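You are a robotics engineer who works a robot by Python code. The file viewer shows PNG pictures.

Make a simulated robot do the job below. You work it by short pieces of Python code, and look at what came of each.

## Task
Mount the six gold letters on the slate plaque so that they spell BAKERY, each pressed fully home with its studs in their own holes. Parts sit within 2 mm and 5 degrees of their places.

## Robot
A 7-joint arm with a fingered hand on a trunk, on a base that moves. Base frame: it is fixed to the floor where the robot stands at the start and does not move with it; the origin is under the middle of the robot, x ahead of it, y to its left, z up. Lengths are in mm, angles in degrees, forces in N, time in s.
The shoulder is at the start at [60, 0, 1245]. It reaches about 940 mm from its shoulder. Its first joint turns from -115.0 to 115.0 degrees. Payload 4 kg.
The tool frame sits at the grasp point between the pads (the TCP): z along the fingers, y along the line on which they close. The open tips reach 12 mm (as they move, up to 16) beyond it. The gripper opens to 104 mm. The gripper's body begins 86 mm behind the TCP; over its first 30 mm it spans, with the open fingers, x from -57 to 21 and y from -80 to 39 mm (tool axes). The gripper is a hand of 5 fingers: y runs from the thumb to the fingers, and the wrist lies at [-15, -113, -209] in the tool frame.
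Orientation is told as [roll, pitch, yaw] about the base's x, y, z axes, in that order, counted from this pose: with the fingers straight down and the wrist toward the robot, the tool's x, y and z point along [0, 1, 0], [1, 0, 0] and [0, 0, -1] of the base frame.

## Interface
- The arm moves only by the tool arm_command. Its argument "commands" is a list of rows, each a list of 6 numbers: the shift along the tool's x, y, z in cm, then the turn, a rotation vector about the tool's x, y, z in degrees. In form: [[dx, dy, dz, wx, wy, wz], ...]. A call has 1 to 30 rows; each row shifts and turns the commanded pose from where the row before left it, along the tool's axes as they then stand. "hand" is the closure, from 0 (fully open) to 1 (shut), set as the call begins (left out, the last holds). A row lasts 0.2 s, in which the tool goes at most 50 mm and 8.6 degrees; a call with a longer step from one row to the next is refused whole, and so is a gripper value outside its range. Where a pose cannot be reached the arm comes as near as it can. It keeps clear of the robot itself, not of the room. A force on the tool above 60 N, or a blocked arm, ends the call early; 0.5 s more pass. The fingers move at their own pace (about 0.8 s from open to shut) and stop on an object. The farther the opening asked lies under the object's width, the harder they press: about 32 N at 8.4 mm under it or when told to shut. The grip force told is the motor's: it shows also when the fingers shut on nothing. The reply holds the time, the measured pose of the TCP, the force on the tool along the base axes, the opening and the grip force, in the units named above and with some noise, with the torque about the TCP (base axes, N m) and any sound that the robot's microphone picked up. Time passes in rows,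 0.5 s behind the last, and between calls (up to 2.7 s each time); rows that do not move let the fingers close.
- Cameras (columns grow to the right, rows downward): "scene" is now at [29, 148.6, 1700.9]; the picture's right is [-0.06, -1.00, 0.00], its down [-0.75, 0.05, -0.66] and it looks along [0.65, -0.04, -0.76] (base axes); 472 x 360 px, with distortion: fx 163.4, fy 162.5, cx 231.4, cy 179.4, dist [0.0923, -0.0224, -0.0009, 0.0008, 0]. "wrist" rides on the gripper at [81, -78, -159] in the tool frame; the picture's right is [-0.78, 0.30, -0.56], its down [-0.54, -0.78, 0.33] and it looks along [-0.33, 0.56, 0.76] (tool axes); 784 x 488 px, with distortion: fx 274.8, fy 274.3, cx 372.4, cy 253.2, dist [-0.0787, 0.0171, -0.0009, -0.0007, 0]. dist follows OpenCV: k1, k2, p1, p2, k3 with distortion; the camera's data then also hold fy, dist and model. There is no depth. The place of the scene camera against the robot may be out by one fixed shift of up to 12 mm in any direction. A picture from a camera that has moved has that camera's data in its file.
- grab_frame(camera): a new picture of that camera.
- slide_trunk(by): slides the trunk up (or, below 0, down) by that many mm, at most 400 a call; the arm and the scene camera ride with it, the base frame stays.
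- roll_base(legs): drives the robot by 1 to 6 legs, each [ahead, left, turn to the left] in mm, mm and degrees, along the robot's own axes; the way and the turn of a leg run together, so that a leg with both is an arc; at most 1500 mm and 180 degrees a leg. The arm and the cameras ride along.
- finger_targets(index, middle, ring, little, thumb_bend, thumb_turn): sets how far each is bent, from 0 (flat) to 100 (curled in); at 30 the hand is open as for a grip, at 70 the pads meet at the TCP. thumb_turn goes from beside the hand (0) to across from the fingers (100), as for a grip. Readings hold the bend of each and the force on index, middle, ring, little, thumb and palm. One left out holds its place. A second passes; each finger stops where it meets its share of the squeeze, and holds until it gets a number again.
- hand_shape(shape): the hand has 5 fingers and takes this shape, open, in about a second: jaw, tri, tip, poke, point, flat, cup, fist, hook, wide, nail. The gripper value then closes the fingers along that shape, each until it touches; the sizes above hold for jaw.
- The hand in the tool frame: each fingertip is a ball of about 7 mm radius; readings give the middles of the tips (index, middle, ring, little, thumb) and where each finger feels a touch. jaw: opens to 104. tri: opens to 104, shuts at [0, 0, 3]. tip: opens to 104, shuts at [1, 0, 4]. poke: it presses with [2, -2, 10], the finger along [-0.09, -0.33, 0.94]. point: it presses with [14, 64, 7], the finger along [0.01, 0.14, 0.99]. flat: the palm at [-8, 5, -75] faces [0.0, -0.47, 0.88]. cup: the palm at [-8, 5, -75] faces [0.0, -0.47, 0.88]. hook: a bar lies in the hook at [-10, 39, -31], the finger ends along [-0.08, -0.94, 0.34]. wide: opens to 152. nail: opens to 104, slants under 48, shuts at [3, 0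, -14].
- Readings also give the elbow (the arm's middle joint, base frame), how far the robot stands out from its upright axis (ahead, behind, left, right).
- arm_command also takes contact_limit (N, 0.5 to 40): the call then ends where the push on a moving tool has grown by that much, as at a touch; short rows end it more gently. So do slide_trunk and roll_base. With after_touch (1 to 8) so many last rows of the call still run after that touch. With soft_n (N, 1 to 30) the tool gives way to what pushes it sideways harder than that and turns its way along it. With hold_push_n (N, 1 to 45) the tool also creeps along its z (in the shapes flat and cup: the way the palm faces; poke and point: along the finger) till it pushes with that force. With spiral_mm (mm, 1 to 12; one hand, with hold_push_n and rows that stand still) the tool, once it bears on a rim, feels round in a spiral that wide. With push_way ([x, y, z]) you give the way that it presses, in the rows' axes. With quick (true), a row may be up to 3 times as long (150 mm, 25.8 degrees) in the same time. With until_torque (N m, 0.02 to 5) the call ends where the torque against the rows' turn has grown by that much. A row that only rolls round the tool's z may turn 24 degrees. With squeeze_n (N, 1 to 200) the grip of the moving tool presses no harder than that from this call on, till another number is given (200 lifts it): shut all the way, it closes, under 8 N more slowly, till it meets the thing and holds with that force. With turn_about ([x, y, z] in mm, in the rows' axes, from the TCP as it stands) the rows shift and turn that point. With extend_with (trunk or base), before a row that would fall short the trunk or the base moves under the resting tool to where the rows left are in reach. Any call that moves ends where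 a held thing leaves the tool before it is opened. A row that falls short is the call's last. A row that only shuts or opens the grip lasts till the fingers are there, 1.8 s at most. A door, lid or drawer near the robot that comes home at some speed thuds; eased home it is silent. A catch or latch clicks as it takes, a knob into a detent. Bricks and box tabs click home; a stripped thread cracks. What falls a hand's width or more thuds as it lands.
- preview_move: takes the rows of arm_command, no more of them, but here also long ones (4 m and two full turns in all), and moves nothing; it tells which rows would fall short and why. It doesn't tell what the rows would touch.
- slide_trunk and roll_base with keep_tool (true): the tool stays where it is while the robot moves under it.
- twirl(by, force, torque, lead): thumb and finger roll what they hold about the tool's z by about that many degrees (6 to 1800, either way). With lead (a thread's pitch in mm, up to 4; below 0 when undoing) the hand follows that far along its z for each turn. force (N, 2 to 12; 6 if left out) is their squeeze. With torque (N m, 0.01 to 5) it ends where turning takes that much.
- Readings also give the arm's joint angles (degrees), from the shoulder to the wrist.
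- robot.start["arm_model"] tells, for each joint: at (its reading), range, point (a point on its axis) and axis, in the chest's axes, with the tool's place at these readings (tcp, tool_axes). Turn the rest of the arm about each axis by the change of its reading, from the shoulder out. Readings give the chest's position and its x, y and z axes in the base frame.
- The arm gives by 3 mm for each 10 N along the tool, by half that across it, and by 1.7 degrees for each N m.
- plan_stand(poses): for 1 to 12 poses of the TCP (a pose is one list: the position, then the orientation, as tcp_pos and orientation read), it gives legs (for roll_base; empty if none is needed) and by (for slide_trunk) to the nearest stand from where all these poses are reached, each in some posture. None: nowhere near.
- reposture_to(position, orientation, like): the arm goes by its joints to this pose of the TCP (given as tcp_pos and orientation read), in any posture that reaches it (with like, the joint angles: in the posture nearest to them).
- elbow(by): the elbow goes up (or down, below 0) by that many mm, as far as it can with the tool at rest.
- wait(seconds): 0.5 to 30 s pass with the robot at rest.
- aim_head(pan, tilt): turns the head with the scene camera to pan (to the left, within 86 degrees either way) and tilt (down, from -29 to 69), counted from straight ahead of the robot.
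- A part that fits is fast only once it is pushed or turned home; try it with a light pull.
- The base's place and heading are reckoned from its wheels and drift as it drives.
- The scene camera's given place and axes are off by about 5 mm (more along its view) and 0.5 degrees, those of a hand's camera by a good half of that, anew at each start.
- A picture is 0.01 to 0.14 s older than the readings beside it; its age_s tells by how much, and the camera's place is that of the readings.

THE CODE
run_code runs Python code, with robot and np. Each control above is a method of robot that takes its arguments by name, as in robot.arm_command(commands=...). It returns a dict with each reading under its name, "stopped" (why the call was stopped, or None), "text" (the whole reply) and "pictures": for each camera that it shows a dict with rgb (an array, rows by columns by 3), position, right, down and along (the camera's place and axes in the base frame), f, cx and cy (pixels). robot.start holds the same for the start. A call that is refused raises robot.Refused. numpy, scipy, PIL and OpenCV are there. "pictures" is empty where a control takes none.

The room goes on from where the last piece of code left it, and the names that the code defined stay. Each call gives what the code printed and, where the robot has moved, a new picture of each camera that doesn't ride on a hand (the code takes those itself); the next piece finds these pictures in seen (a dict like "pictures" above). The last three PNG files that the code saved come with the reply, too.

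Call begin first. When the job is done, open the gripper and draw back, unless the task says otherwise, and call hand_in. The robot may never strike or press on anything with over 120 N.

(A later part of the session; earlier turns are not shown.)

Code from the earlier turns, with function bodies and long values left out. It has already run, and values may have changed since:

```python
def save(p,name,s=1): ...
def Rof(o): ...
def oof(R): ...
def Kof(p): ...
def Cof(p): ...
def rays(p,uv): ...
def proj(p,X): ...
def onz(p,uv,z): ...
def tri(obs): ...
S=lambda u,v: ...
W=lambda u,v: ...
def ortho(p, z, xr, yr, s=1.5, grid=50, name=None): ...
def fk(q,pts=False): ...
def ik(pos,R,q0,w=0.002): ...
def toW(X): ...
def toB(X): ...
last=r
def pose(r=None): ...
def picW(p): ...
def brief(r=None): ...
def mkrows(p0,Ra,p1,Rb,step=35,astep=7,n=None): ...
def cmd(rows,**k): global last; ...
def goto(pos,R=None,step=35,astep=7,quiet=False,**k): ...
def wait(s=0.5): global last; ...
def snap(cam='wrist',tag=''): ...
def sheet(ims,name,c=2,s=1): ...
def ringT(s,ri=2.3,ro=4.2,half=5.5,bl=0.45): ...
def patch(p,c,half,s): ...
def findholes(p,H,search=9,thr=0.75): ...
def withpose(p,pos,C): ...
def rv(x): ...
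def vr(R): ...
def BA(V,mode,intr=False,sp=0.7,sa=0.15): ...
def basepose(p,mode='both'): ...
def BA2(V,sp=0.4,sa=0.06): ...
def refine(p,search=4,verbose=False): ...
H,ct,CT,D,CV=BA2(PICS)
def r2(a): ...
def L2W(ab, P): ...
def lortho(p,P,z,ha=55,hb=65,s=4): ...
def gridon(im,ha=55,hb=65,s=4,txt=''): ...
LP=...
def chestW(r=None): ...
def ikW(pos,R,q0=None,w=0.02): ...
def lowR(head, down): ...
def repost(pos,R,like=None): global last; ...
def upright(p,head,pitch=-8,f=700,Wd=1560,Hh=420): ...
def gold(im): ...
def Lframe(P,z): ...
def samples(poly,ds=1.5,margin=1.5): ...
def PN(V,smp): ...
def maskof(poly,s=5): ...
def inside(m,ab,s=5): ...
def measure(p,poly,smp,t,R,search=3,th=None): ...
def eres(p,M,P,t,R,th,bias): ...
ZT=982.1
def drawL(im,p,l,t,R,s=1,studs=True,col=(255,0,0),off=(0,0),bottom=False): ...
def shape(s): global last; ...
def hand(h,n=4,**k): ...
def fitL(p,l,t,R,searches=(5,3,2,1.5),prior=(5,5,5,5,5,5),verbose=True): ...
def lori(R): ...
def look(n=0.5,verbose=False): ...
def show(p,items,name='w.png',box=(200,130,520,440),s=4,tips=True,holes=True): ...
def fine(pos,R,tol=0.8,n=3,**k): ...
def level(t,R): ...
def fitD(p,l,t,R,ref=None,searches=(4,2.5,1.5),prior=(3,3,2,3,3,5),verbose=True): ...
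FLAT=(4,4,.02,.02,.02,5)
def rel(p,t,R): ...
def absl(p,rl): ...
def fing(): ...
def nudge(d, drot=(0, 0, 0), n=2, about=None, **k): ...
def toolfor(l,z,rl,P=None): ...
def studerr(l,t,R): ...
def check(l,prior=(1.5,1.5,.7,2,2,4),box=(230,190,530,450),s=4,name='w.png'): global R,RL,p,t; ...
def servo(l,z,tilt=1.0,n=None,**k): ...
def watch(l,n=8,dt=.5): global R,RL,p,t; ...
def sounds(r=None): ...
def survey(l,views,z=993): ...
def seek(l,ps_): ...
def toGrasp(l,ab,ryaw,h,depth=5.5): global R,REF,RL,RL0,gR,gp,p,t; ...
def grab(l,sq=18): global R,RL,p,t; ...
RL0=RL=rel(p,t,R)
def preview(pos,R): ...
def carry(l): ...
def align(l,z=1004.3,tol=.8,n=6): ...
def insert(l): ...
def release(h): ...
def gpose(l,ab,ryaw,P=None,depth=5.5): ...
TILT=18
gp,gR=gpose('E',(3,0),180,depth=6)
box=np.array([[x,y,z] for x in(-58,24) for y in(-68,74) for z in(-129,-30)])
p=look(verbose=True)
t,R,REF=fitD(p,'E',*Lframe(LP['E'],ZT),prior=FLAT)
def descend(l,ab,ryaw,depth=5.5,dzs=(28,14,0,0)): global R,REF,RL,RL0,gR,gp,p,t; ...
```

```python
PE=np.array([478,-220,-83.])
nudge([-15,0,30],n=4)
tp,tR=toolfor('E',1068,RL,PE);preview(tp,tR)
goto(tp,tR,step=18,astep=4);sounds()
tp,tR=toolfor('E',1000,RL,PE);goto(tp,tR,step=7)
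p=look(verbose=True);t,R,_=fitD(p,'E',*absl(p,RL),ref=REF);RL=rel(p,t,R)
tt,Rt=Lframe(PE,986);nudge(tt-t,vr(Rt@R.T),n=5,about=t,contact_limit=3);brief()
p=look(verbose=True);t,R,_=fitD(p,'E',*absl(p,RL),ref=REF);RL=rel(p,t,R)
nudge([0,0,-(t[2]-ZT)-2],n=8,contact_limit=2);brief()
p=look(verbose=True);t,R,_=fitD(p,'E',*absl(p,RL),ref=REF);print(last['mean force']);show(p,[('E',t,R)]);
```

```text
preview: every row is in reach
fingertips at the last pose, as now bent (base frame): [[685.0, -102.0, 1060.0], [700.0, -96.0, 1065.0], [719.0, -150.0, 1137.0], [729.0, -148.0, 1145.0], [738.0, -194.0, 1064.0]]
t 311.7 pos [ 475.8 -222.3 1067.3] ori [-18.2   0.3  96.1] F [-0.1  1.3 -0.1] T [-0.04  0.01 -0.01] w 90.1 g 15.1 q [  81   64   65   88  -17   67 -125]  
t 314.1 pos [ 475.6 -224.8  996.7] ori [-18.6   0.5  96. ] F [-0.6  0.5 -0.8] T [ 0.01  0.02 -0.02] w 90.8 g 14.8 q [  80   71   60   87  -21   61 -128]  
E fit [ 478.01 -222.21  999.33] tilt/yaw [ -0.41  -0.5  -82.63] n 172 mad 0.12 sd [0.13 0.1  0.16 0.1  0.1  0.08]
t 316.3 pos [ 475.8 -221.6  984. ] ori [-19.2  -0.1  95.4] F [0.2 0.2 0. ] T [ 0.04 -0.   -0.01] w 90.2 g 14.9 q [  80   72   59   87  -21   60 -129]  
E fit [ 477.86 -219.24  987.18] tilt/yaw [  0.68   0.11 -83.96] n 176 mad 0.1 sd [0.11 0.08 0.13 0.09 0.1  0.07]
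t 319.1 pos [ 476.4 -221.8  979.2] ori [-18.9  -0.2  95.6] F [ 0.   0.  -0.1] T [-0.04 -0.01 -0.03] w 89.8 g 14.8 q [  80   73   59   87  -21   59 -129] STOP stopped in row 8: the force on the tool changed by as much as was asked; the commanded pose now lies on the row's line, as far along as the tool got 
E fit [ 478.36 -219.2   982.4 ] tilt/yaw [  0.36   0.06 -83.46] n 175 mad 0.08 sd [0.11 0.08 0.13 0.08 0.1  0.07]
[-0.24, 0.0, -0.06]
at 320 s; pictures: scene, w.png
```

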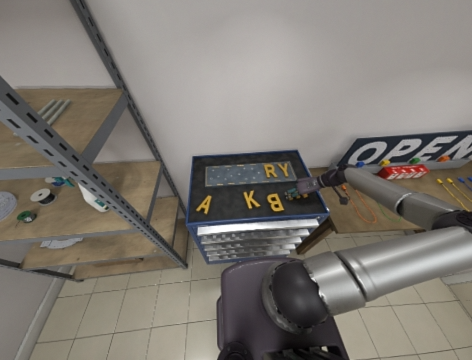

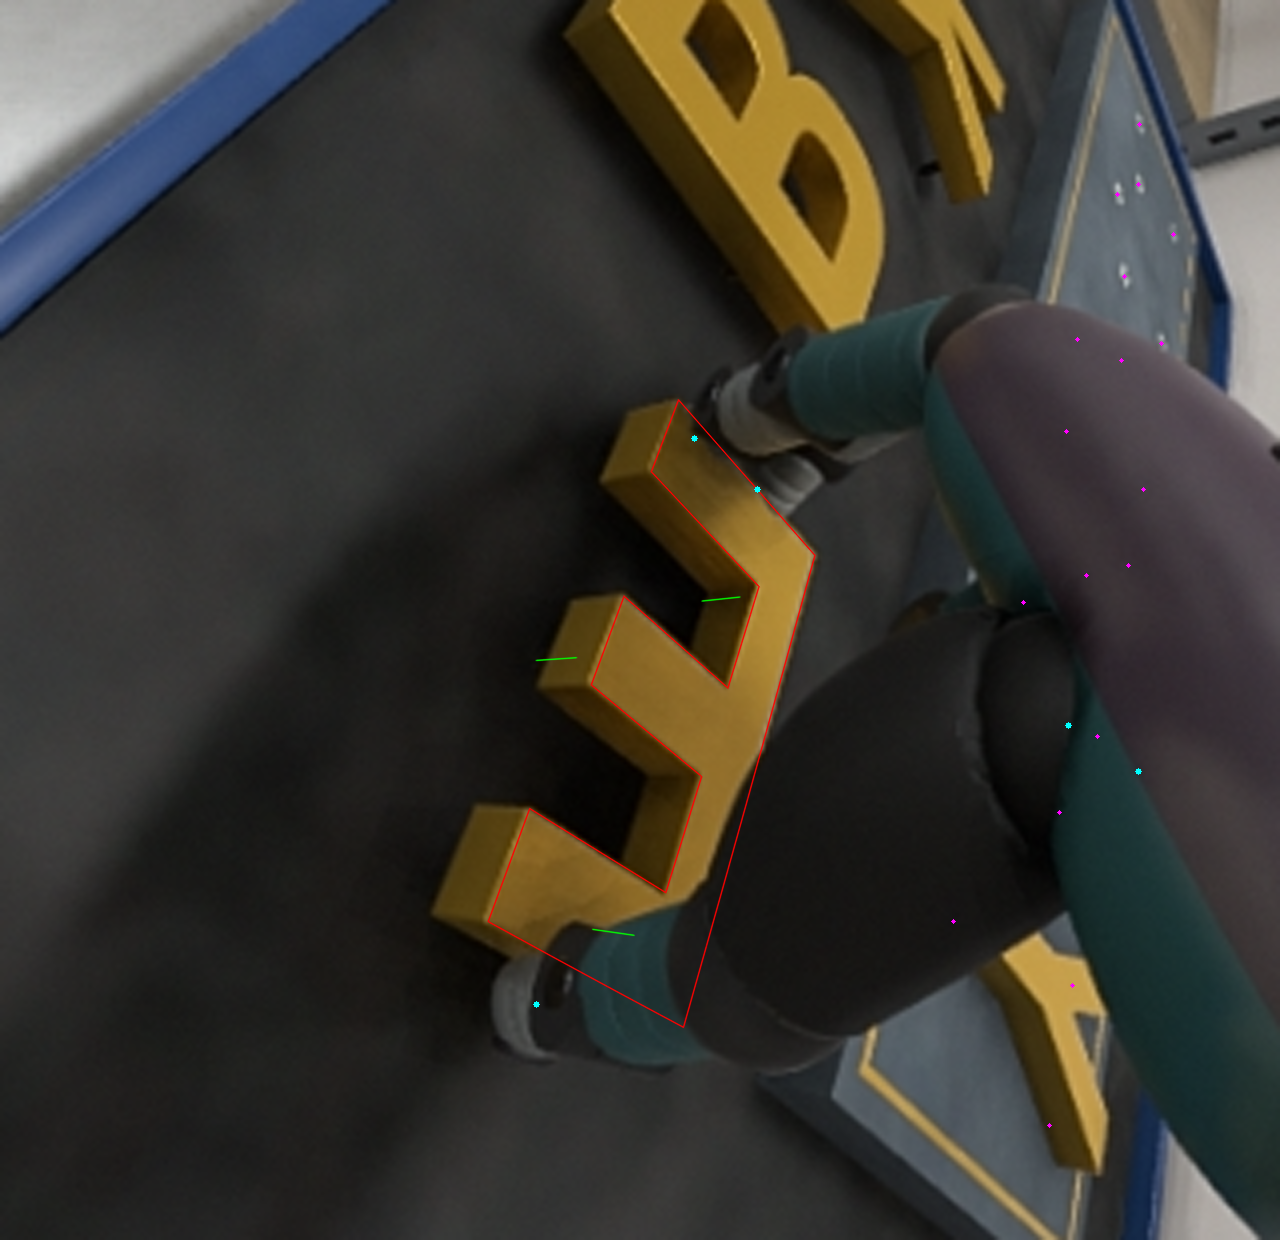

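```python
LP['E']=level(t,R)
hand(0.0,n=5);fing()
nudge([0,1.5,0]);nudge([0,0,25],n=6,contact_limit=3);brief()
p=look();t,R,_=fitD(p,'E',*Lframe(LP['E'],ZT),prior=FLAT);LP['E']=level(t,R)
nudge([0,0,70],n=4)
TILT=0
def above(l,ab,ryaw,h,depth=5.5):
    gp,gR=gpose(l,ab,ryaw,depth=depth)
    if pose()[0][2]<1060: goto([*pose()[0][:2],1075],step=15,quiet=True)
    preview(gp+[0,0,90],gR)
    goto(gp+[0,0,90],gR,hand=h,step=22,astep=5)
    goto(gp+[0,0,40],gR,step=6,contact_limit=5)
above('E',(-2.3,0.4),90,0.42)
descend('E',(-2.3,0.4),90,depth=5,dzs=(24,12,0,0))
```

```text
tips [[8.6, 58.8, 3.7], [-8.0, 59.3, 3.8], [-25.0, -7.4, -54.6], [-35.9, -8.6, -62.0], [0.3, -59.3, 1.4]] ff [0.1, 0.1, 0.1, 0.1, 0.0, 0.0] {}
t 324.3 pos [ 476.7 -220.6 1002.3] ori [-19.1  -0.1  95.5] F [0.4 0.4 0. ] T [-0.01 -0.01 -0.01] w 95.9 g 0.1 q [  80   70   60   88  -20   61 -128]  
E fit [ 477.01 -220.49  982.1 ] tilt/yaw [ -0.    -0.01 -83.33] n 203 mad 0.08 sd [0.03 0.02 0.02 0.02 0.02 0.05]
preview: every row is in reach
fingertips at the last pose, as now bent (base frame): [[766.0, -109.0, 1068.0], [774.0, -124.0, 1067.0], [722.0, -169.0, 1126.0], [726.0, -179.0, 1133.0], [665.0, -170.0, 1069.0]]
t 331.2 pos [ 479.8 -219.4 1071.5] ori [ 0.  -0.1  6.6] F [-0.4 -0.1 -0.1] T [0.   0.03 0.01] w 60.3 g 0.1 q [ 75  37  44 111  10  14 -59]  
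t 333.8 pos [ 478.6 -220.8 1018.7] ori [-0.1 -0.1  6.6] F [0.6 0.2 0.3] T [-0.02  0.02  0.02] w 60.3 g 0.0 q [ 73  45  42 112   8   7 -61]  
E fit [ 477.09 -220.53  982.1 ] tilt/yaw [ -0.    -0.02 -83.4 ] n 174 mad 0.14 sd [0.02 0.04 0.02 0.02 0.02 0.05]
24 corr [  0.88  -0.63 -14.82] [ 0.02  0.1  -0.01]
E fit [ 477.2  -220.58  982.11] tilt/yaw [ -0.    -0.02 -83.41] n 165 mad 0.13 sd [0.03 0.03 0.02 0.02 0.02 0.06]
12 corr [ -0.39  -1.85 -11.52] [ 0.03  0.12 -0.05]
E fit [ 477.15 -220.64  982.11] tilt/yaw [ -0.    -0.03 -83.41] n 164 mad 0.15 sd [0.03 0.04 0.02 0.02 0.02 0.06]
0 corr [ -0.96   0.16 -12.62] [ 0.06  0.09 -0.02]
E fit [ 477.18 -220.52  982.11] tilt/yaw [ -0.    -0.02 -83.42] n 148 mad 0.13 sd [0.03 0.03 0.02 0.02 0.02 0.06]
0 corr [0.64 0.32 0.8 ] [ 0.04  0.1  -0.04]
E fit [ 477.51 -220.67  982.11] tilt/yaw [  0.    -0.02 -83.34] n 147 mad 0.13 sd [0.03 0.04 0.02 0.02 0.02 0.06]
rel [ 1.22 -1.43 -0.8 ]
tips [[8.0, 38.1, 3.9], [-8.2, 36.9, 3.8], [-25.0, -7.4, -54.6], [-35.9, -8.6, -62.0], [0.4, -37.8, 3.0]] ff [0.1, 0.1, 0.1, 0.0, 0.1, 0.0] {}
tips in letter frame [[-39.5, -6.8, -4.7], [-38.3, 9.4, -4.5], [36.4, 0.8, -3.9]]
at 340 s; pictures: scene, w.png
```

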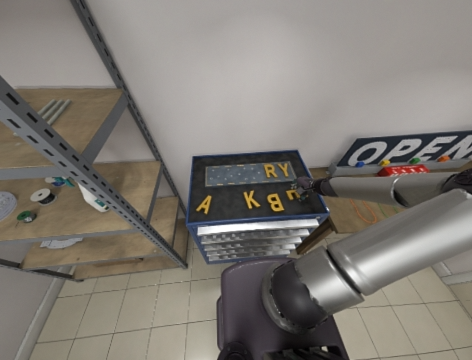

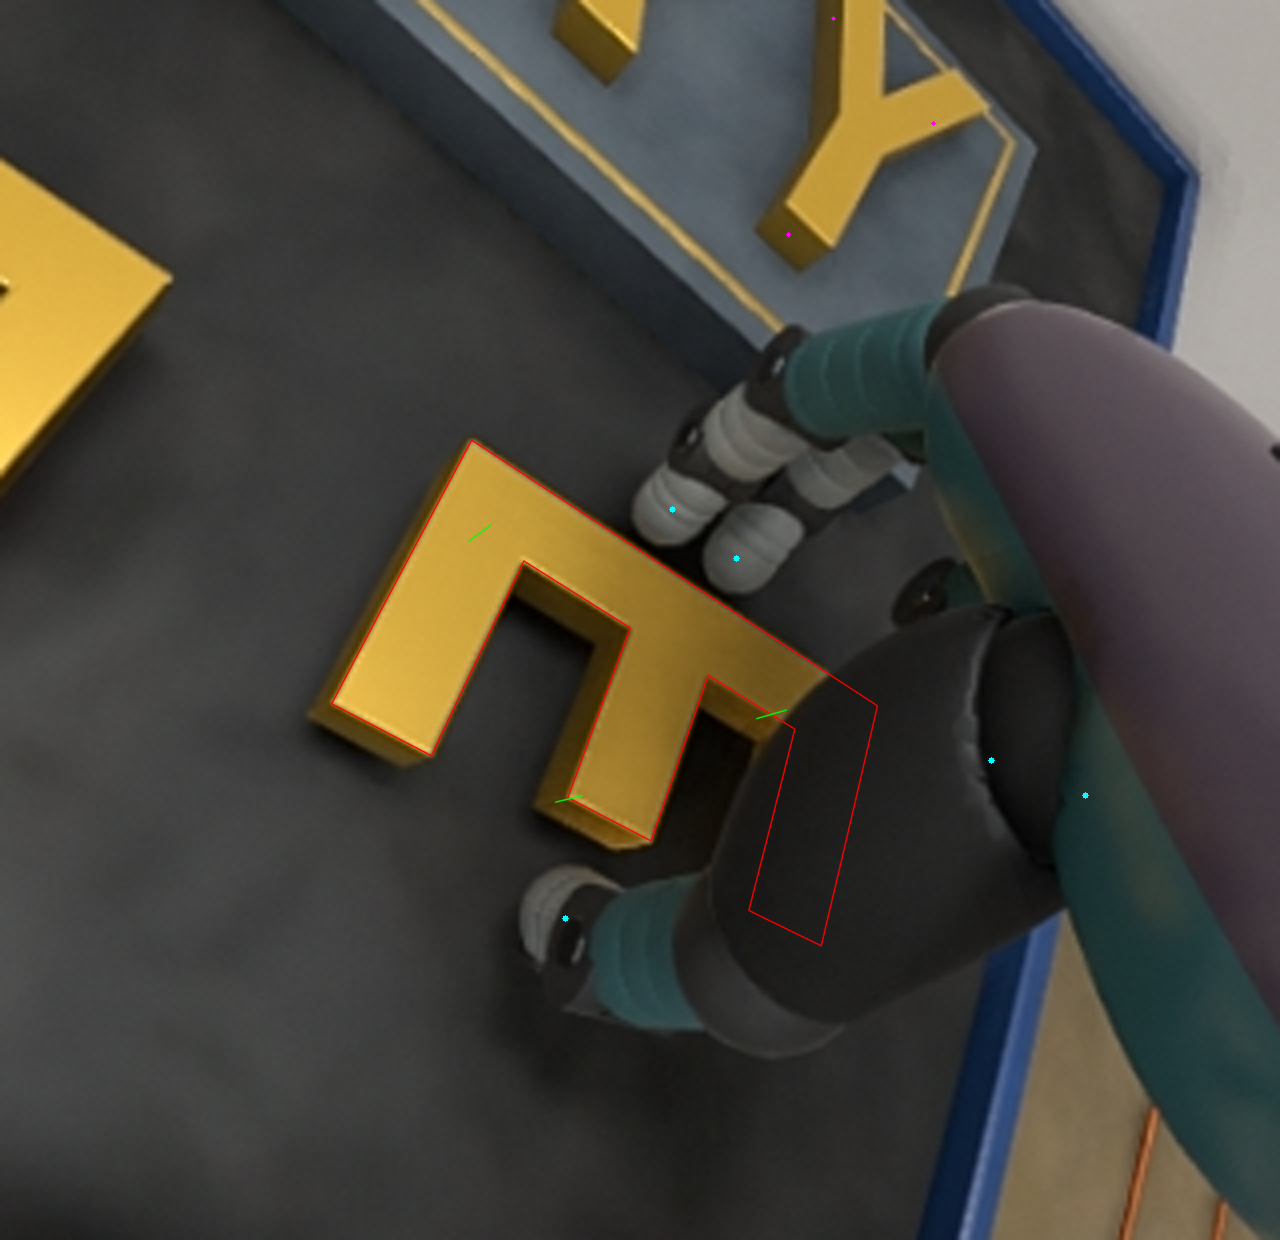

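```python
def reref(l):
    global p,t,R,REF,RL0,RL
    p=look();t,R,REF=fitD(p,l,*Lframe(LP[l],ZT),prior=FLAT);RL0=RL=rel(p,t,R);print(RL0[0])
nudge([0,0,-1.0]);reref('E');grab('E')
```

```text
E fit [ 476.91 -220.35  982.11] tilt/yaw [  0.    -0.02 -83.49] n 146 mad 0.13 sd [0.03 0.03 0.02 0.02 0.02 0.06]
[ 2.12 -2.46 -1.76]
t 343.7 pos [ 479.3 -221.9  980.3] ori [-0.1 -0.1  6.6] F [ 0.1 -0.4 -0.6] T [-0.01  0.   -0.03] w 37.9 g 18.0 q [ 72  52  40 110   6   3 -63]  
tips [[9.2, 27.6, 4.1], [-8.9, 25.8, 4.0], [-24.4, -7.1, -62.6], [-35.8, -7.9, -68.3], [1.3, -29.4, 2.0]] ff [8.4, 8.8, 0.0, 0.0, 17.3, 0.0] {'touch': [[9.1, 22.5, 3.7], [-8.9, 21.9, 4.2], None, None, [-0.6, -24.1, 3.6]]}
E fit [ 476.64 -220.76  981.92] tilt/yaw [ -0.09  -0.02 -83.77] n 131 mad 0.04 sd [0.07 0.06 0.14 0.11 0.24 0.07]
[ 1.78 -2.74 -1.67] [ 0.   -0.11 -0.29]
t 347.1 pos [ 480.3 -221.  1036.5] ori [-0.1 -0.1  6.6] F [ 0.4 -0.5 -0.8] T [ 0.01 -0.    0.01] w 38.2 g 17.9 q [ 74  43  42 111   8  10 -60]  
tips [[9.7, 26.4, 3.6], [-8.9, 25.8, 4.0], [-25.1, -3.8, -65.5], [-36.9, -5.1, -70.9], [0.2, -28.1, 3.7]] ff [8.5, 9.2, 0.0, 0.0, 17.7, 0.0] {'touch': [[9.3, 21.2, 3.9], [-9.0, 22.4, 4.1], None, None, [-0.6, -25.0, 2.3]]}
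E fit [ 476.59 -219.43 1037.13] tilt/yaw [  0.28   0.27 -83.36] n 159 mad 0.09 sd [0.08 0.06 0.13 0.12 0.25 0.07]
[ 1.49 -2.55 -1.2 ] [-0.3   0.3   0.04]
at 348 s; pictures: scene, w.png
```

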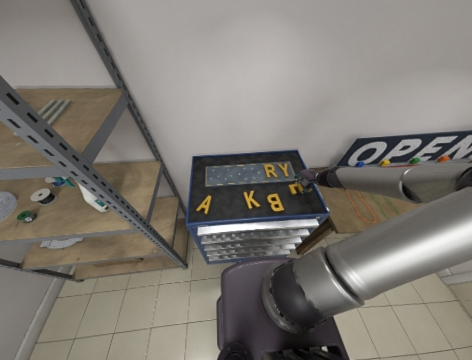

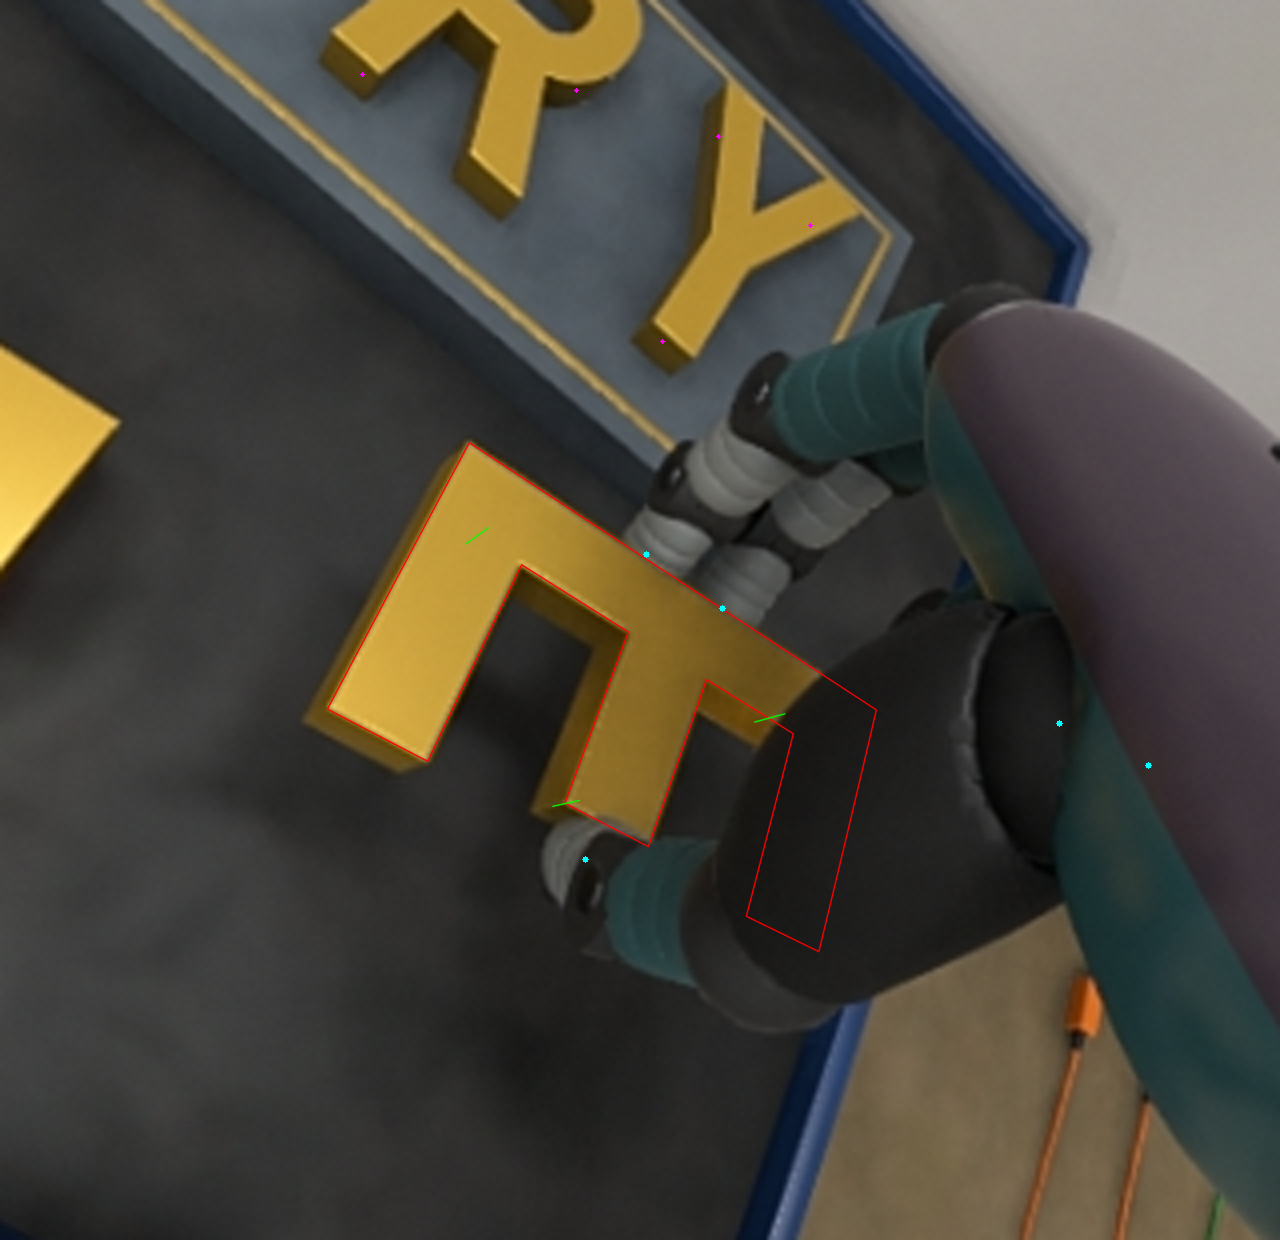

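```python
carry('E');ok=align('E');print(ok)
if ok: insert('E')
```

```text
t 349.3 pos [ 478.7 -221.7 1064.3] ori [-0.1  0.   6.6] F [-0.3  0.3 -1.1] T [ 0.03 -0.01 -0.03] w 38.2 g 17.8 q [ 75  38  44 111   9  14 -58]  
preview: every row is in reach
fingertips at the last pose, as now bent (base frame): [[788.0, 102.0, 1058.0], [805.0, 108.0, 1058.0], [830.0, 85.0, 1128.0], [841.0, 89.0, 1134.0], [815.0, 54.0, 1059.0]]
t 354.0 pos [ 638.3  -39.9 1061.2] ori [-0.4  0.1 89.8] F [ 0.3 -0.1 -0.8] T [ 0.02 -0.01 -0.06] w 37.6 g 18.0 q [ 38  68  53  60 -12  71 -94]  
t 355.8 pos [ 639.2  -36.7 1021. ] ori [-0.4  0.1 89.8] F [ 0.3 -0.1 -0.9] T [0.   0.01 0.  ] w 37.1 g 17.7 q [ 38  72  52  60 -13  68 -96]  
holes [0, 1, 2, 3, 4, 5, 6, 8, 9] d [-0.06  0.86 -0.4   0.06 -0.01 -0.03] rms 0.05944857422039719
E fit [ 636.82  -40.43 1023.51] tilt/yaw [-0.45 -0.85  0.08] n 142 mad 0.09 sd [0.07 0.09 0.15 0.3  0.12 0.09]
in hand [ 1.76 -2.89 -1.39] [ 0.48 -0.3   0.35] 
stud tips - holes [[0.2, 1.3, 22.0], [0.1, 0.8, 21.0], [0.3, 1.0, 21.8]] meanF [ 0.21  0.23 -0.44]
servo [ -0.2   -1.04 -14.45] [ 0.45  0.85 -0.4 ]
t 357.5 pos [ 640.4  -38.  1006.4] ori [ 0.3 -0.1 89.4] F [-0.  -0.4 -0.9] T [ 0.05 -0.01  0.01] w 37.1 g 17.7 q [ 37  73  51  59 -13  68 -96]  
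holes [0, 1, 2, 3, 4, 5, 6, 8] d [-0.69 -0.9  -0.41 -0.02 -0.06 -0.14] rms 0.048793613116509316
E fit [ 637.35  -41.97 1007.62] tilt/yaw [-0.74 -0.1  -1.01] n 114 mad 0.06 sd [0.07 0.08 0.15 0.29 0.12 0.07]
in hand [ 2.16 -3.01 -1.75] [ 0.31 -0.7  -0.23] 
stud tips - holes [[0.8, -1.0, 5.5], [0.7, -0.2, 5.4], [0.3, -0.7, 6.0]] meanF [ 0.24  0.24 -0.59]
holes [0, 1, 2, 3, 4, 5, 6, 8] d [ 0.29  0.42  0.54  0.01 -0.02 -0.1 ] rms 0.03711029706085046
E fit [ 637.65  -42.11 1004.63] tilt/yaw [-0.87  0.   -0.52] n 108 mad 0.06 sd [0.07 0.09 0.16 0.29 0.12 0.07]
in hand [ 2.19 -3.01 -1.81] [ 0.31 -0.85 -0.24] 
stud tips - holes [[0.9, -0.9, 2.4], [0.8, -0.7, 2.5], [0.7, -0.9, 3.0]] meanF [-0.32 -0.02 -0.44]
holes [0, 1, 2, 3, 4, 5, 6, 8] d [-0.52 -0.36 -0.27 -0.01 -0.01 -0.04] rms 0.03195058431578251
E fit [ 636.8   -41.12 1004.84] tilt/yaw [-0.4  -0.06 -0.53] n 108 mad 0.06 sd [0.07 0.1  0.16 0.3  0.12 0.08]
in hand [ 2.19 -3.02 -1.83] [ 0.34 -0.87 -0.25] 
stud tips - holes [[0.1, 0.2, 2.8], [-0.0, 0.5, 2.8], [-0.1, 0.3, 3.1]] meanF [ 0.1  -0.23 -0.4 ]
True
t 362.5 pos [638.4 -37.9 997. ] ori [ 0.2 -0.6 89.8] F [ 0.1  0.4 -0.2] T [-0.   -0.03 -0.04] w 37.1 g 18.2 q [ 37  75  51  58 -13  68 -98]  
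holes [0, 1, 2, 3, 4, 5, 6, 7, 8] d [-0.04 -0.09 -0.66  0.07  0.   -0.02] rms 0.06050107350217473
E fit [636.69 -41.88 997.56] tilt/yaw [-0.42 -0.01 -0.52] n 105 mad 0.04 sd [0.1  0.27 0.26 0.54 0.18 0.13]
in hand [ 2.23 -3.06 -1.93] [ 0.31 -0.95 -0.24] 
stud tips - holes [[-0.1, -0.5, -4.5], [-0.1, -0.3, -4.5], [-0.3, -0.5, -4.2]] meanF [-0.05  0.22 -0.31]
[638.66 -38.45 996.  ] [ 1.37 -0.65  0.34] [8.7, 9.0, 0.0, 0.0, 18.3, 0.0]
[638.89 -38.11 994.3 ] [ 2.54 -0.4   0.49] [9.0, 9.0, 0.0, 0.0, 18.3, 0.1]
[638.3 -38.  994. ] [ 1.25  0.29 -0.03] [9.1, 9.2, 0.0, 0.0, 18.0, 0.0]
[637.78 -38.24 992.8 ] [ 0.23  0.34 -0.4 ] [9.0, 9.1, 0.1, 0.1, 18.0, 0.1]
[638.01 -38.22 992.4 ] [-0.25 -0.26  3.12] [9.2, 9.7, 0.0, 0.0, 19.9, 0.1]
holes [1, 2, 3, 4, 5, 6, 8] d [ 0.24  0.06  0.13  0.02 -0.07  0.03] rms 0.04348116926442542
E fit [636.64 -41.87 994.16] tilt/yaw [-0.71  0.35 -1.54] n 108 mad 0.06 sd [0.08 0.14 0.18 0.35 0.13 0.08]
in hand [ 2.14 -3.05 -1.86] [-0.1  -1.12 -1.28] 
stud tips - holes [[0.1, -1.3, -8.2], [0.0, 0.2, -7.7], [-0.7, -0.6, -7.5]] meanF [-0.96  0.38  2.89]
at 369 s; pictures: scene, w.png
```

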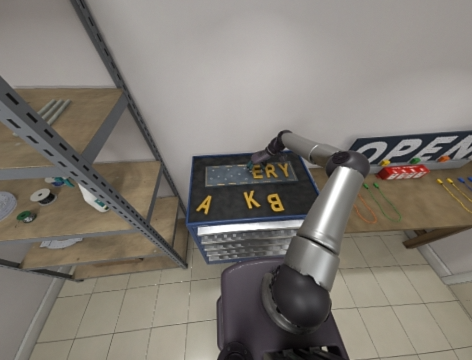

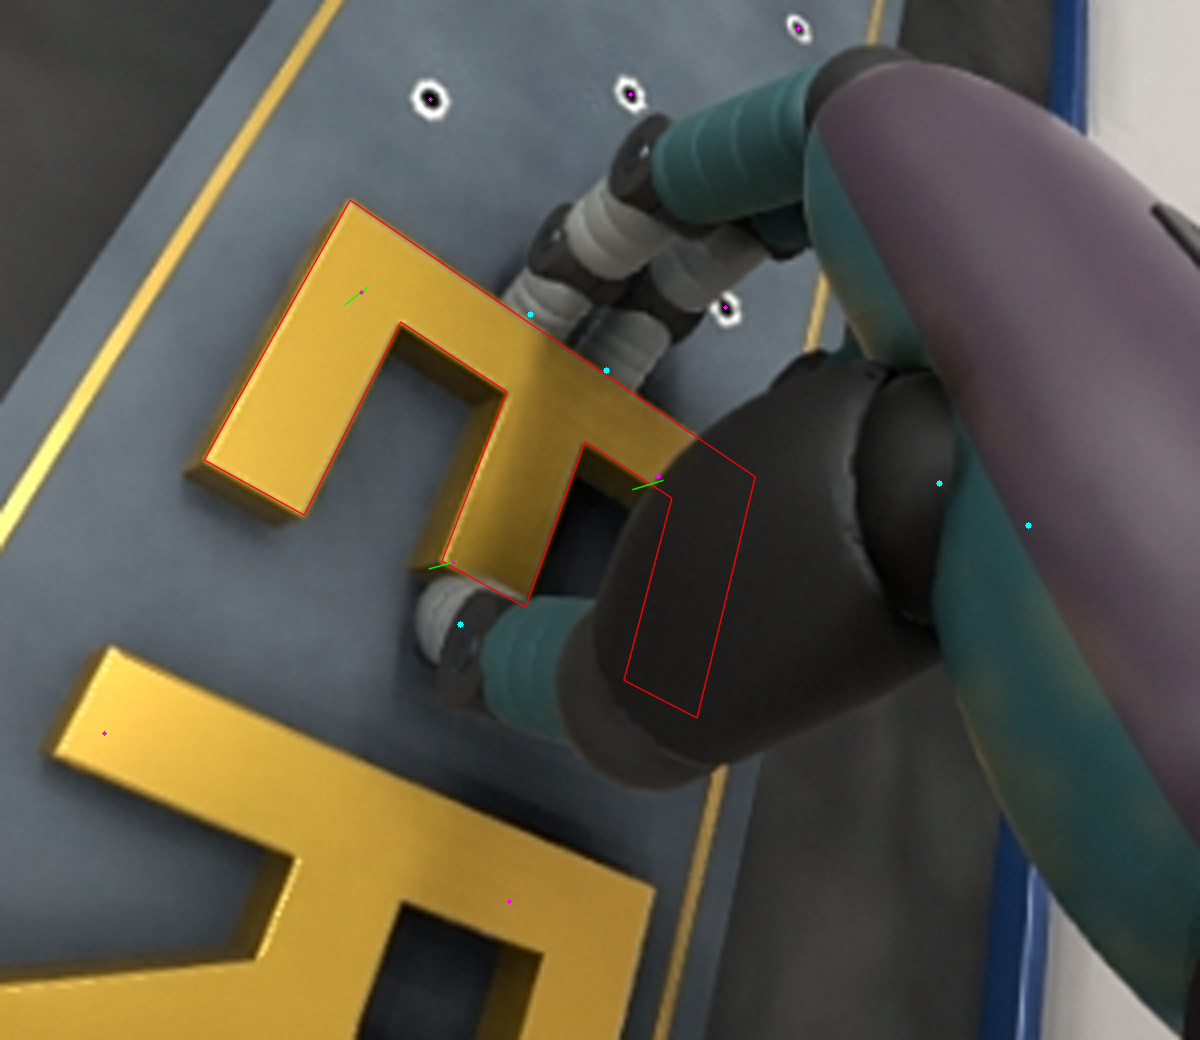

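```python
release(0.5)
ps_,t,R=survey('E',[([680,-50,1070],[0,0,50]),([600,-20,1080],[0,0,80])])
LP['K']=seek('K',ps_)
above('K',(-13,6.3),90,0.57)
descend('K',(-13,6.3),90,depth=5.5,dzs=(24,12,0,0))
```

```text
t 371.7 pos [639.4 -38.3 991.3] ori [ 0.3 -0.4 89.7] F [0.2 1.3 2. ] T [-0.08  0.02 -0.02] w 52.2 g 0.0 q [ 37  75  51  58 -13  67 -98]  
tips [[9.0, 33.0, 4.1], [-8.7, 32.7, 3.6], [-25.7, -7.0, -56.8], [-36.4, -7.3, -61.8], [0.1, -34.0, 2.6]] ff [0.0, 0.1, 0.1, 0.0, 2.5, 0.0] {'touch': [None, None, None, None, [3.5, -37.7, 10.8]]}
t 374.3 pos [ 639.   -38.1 1059.6] ori [ 0.3 -0.5 89.7] F [0.6 0.1 0.1] T [-0.01  0.    0.01] w 52.6 g 0.0 q [ 38  69  52  58 -11  72 -95]  
holes [0, 1, 2, 3, 4, 5, 6, 7, 8] d [ 0.46  0.59  0.52  0.02 -0.    0.07] rms 0.02722771358589808
holes [0, 1, 2, 4, 5, 6, 7, 8] d [-0.48 -0.96 -0.22  0.03  0.01 -0.07] rms 0.04226858138449898
E fit [636.34 -41.46 992.98] tilt/yaw [-1.33 -0.3  -0.33] n 305 mad 0.15 sd [0.06 0.06 0.18 0.33 0.13 0.06]
stud tips - holes [[-0.4, -0.3, -9.2], [-0.4, -0.3, -9.5], [-0.5, -0.4, -8.5]]
K fit [464.65  14.56 982.09] tilt/yaw [ 0.4  -0.07  9.2 ] n 278 mad 0.07 sd [0.03 0.02 0.02 0.1  0.02 0.03]
  was [464.43  14.74   9.28]
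preview: every row is in reach
fingertips at the last pose, as now bent (base frame): [[597.0, 110.0, 1066.0], [613.0, 118.0, 1066.0], [646.0, 91.0, 1126.0], [656.0, 96.0, 1132.0], [637.0, 55.0, 1067.0]]
t 380.5 pos [ 465.2   30.9 1068.4] ori [-0.2  0.  98.9] F [-0.4 -0.7  0. ] T [-0.01 -0.01 -0.01] w 44.0 g 0.0 q [ 54  54  61 102 -11  55 -95]  
t 383.0 pos [ 472.2   27.7 1020.4] ori [ 0.5 -0.3 99.3] F [ 1.3  0.1 -0.7] T [ 0.01  0.01 -0.01] w 44.0 g 0.2 q [ 51  59  57 100 -14  52 -97]  
K fit [464.77  14.82 982.1 ] tilt/yaw [0.01 0.01 9.32] n 154 mad 0.13 sd [0.05 0.02 0.02 0.02 0.02 0.04]
24 corr [ -2.65   2.39 -16.5 ] [-0.14 -0.44 -0.08]
K fit [464.61  14.89 982.11] tilt/yaw [0.01 0.01 9.26] n 138 mad 0.11 sd [0.07 0.03 0.02 0.02 0.02 0.04]
12 corr [  0.56   0.65 -13.47] [-0.13 -0.46 -0.16]
K fit [464.71  15.06 982.11] tilt/yaw [0.01 0.01 9.21] n 125 mad 0.11 sd [0.08 0.03 0.02 0.02 0.02 0.05]
0 corr [  0.46  -0.96 -10.92] [-0.14 -0.46 -0.14]
K fit [464.57  15.02 982.1 ] tilt/yaw [0.01 0.01 9.25] n 117 mad 0.1 sd [0.08 0.03 0.02 0.02 0.02 0.05]
0 corr [-0.38  0.81 -1.  ] [-0.14 -0.42 -0.11]
K fit [464.65  15.08 982.11] tilt/yaw [0.01 0.01 9.25] n 117 mad 0.11 sd [0.08 0.03 0.02 0.02 0.02 0.05]
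rel [  5.79 -13.42  -1.68]
tips [[8.8, 29.3, 4.6], [-9.8, 29.2, 3.8], [-25.7, -7.0, -56.8], [-36.4, -7.3, -61.8], [-0.1, -30.7, 2.4]] ff [0.1, 0.0, 0.1, 0.0, 0.1, 0.0] {}
tips in letter frame [[-42.7, -3.1, -6.1], [-42.7, 15.5, -5.5], [17.3, 5.9, -4.2]]
at 390 s; pictures: scene, w.png
```

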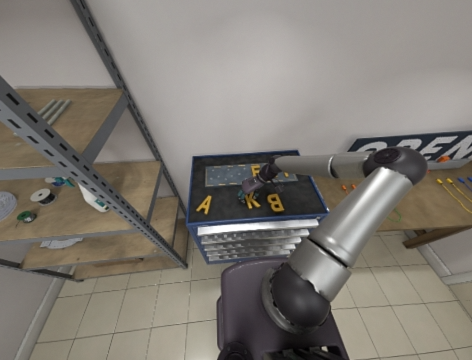

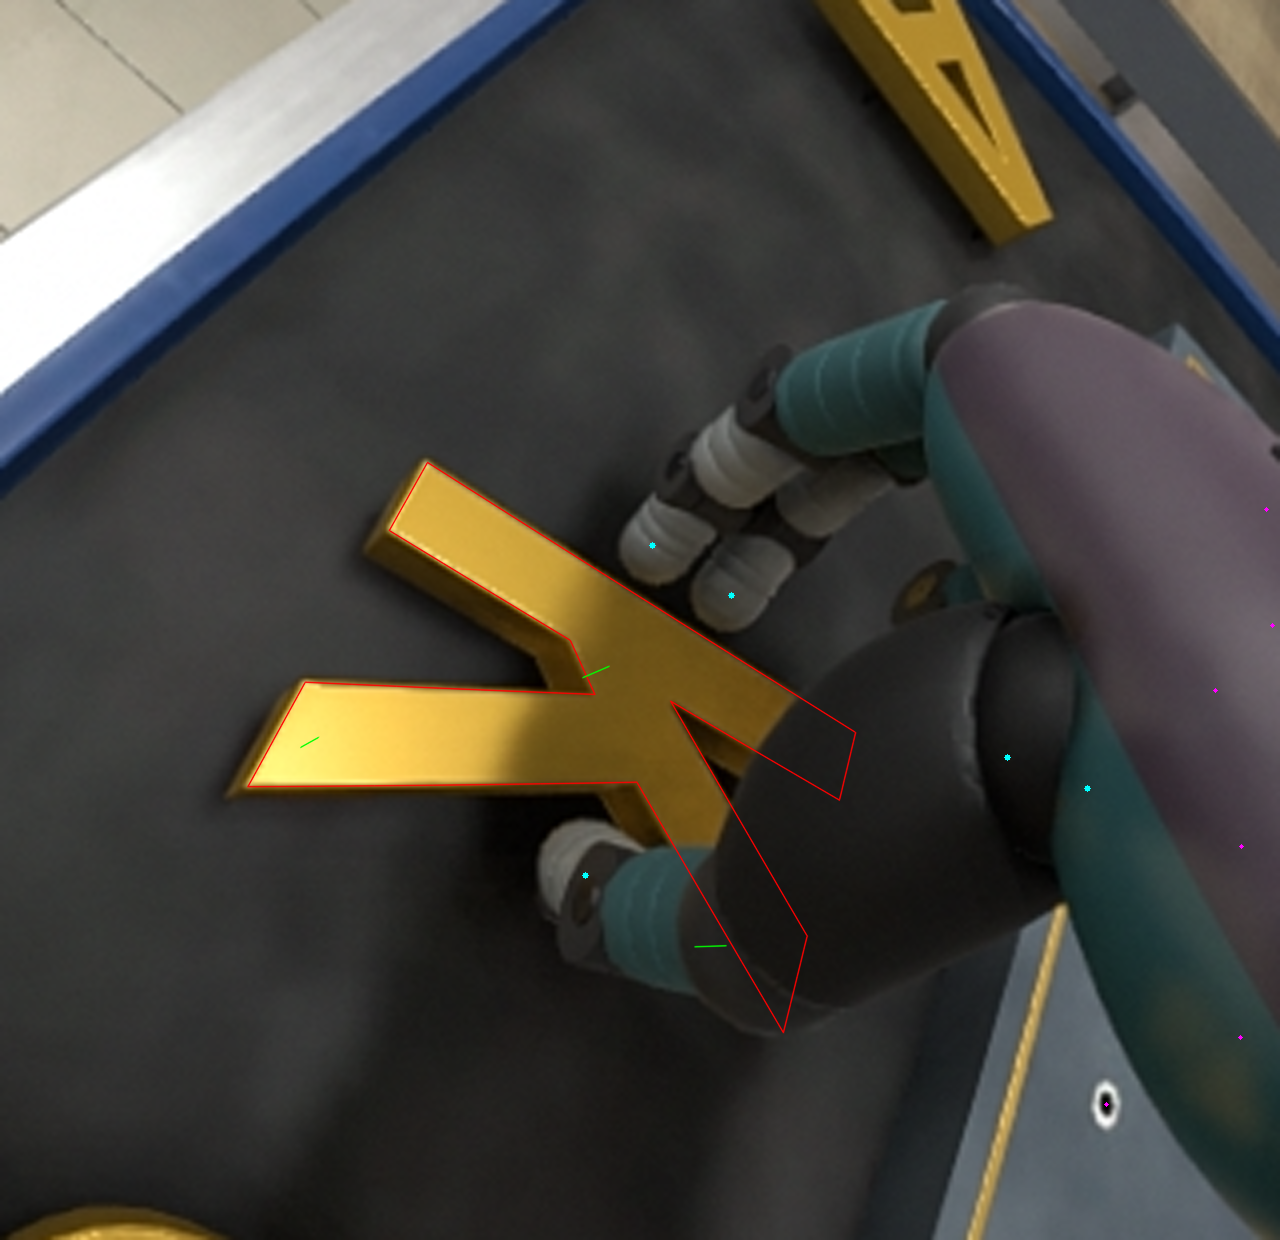

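```python
grab('K')
```

```text
t 391.8 pos [468.1  29.1 980.9] ori [ 0.5 -0.3 99.3] F [ 0.2 -0.1 -1. ] T [-0.01  0.01  0.01] w 24.8 g 18.3 q [ 49  64  53 100 -16  48 -98]  
tips [[7.9, 18.5, 4.4], [-9.1, 18.9, 3.9], [-25.5, -6.1, -64.0], [-36.5, -5.9, -69.7], [-0.1, -22.3, 2.9]] ff [8.6, 8.1, 0.1, 0.0, 16.9, 0.0] {'touch': [[7.8, 15.0, 4.4], [-8.6, 14.2, 4.3], None, None, [-0.2, -17.3, 2.8]]}
K fit [464.8   14.78 981.88] tilt/yaw [ 0.15 -0.16  8.88] n 107 mad 0.08 sd [0.17 0.25 0.34 0.33 0.36 0.2 ]
[  5.76 -13.69  -1.5 ] [ 0.17  0.14 -0.36]
t 395.1 pos [ 468.3   28.3 1036.7] ori [ 0.5 -0.3 99.3] F [-0.6  1.1 -0.6] T [-0.01  0.   -0.02] w 24.8 g 17.6 q [ 52  57  58 101 -13  53 -96]  
tips [[9.2, 18.8, 3.2], [-9.1, 18.9, 3.9], [-25.1, -4.7, -66.1], [-37.1, -5.9, -71.0], [-0.1, -22.3, 2.9]] ff [8.5, 7.8, 0.0, 0.1, 16.6, 0.0] {'touch': [[9.8, 13.8, 3.7], [-9.6, 13.7, 4.3], None, None, [-0.1, -17.2, 2.8]]}
K fit [ 464.79   13.15 1037.46] tilt/yaw [ 0.39 -0.85  9.34] n 101 mad 0.08 sd [0.2  0.27 0.4  0.37 0.37 0.2 ]
[  5.75 -13.72  -1.28] [0.76 0.33 0.05]
at 396 s; pictures: scene, w.png
```

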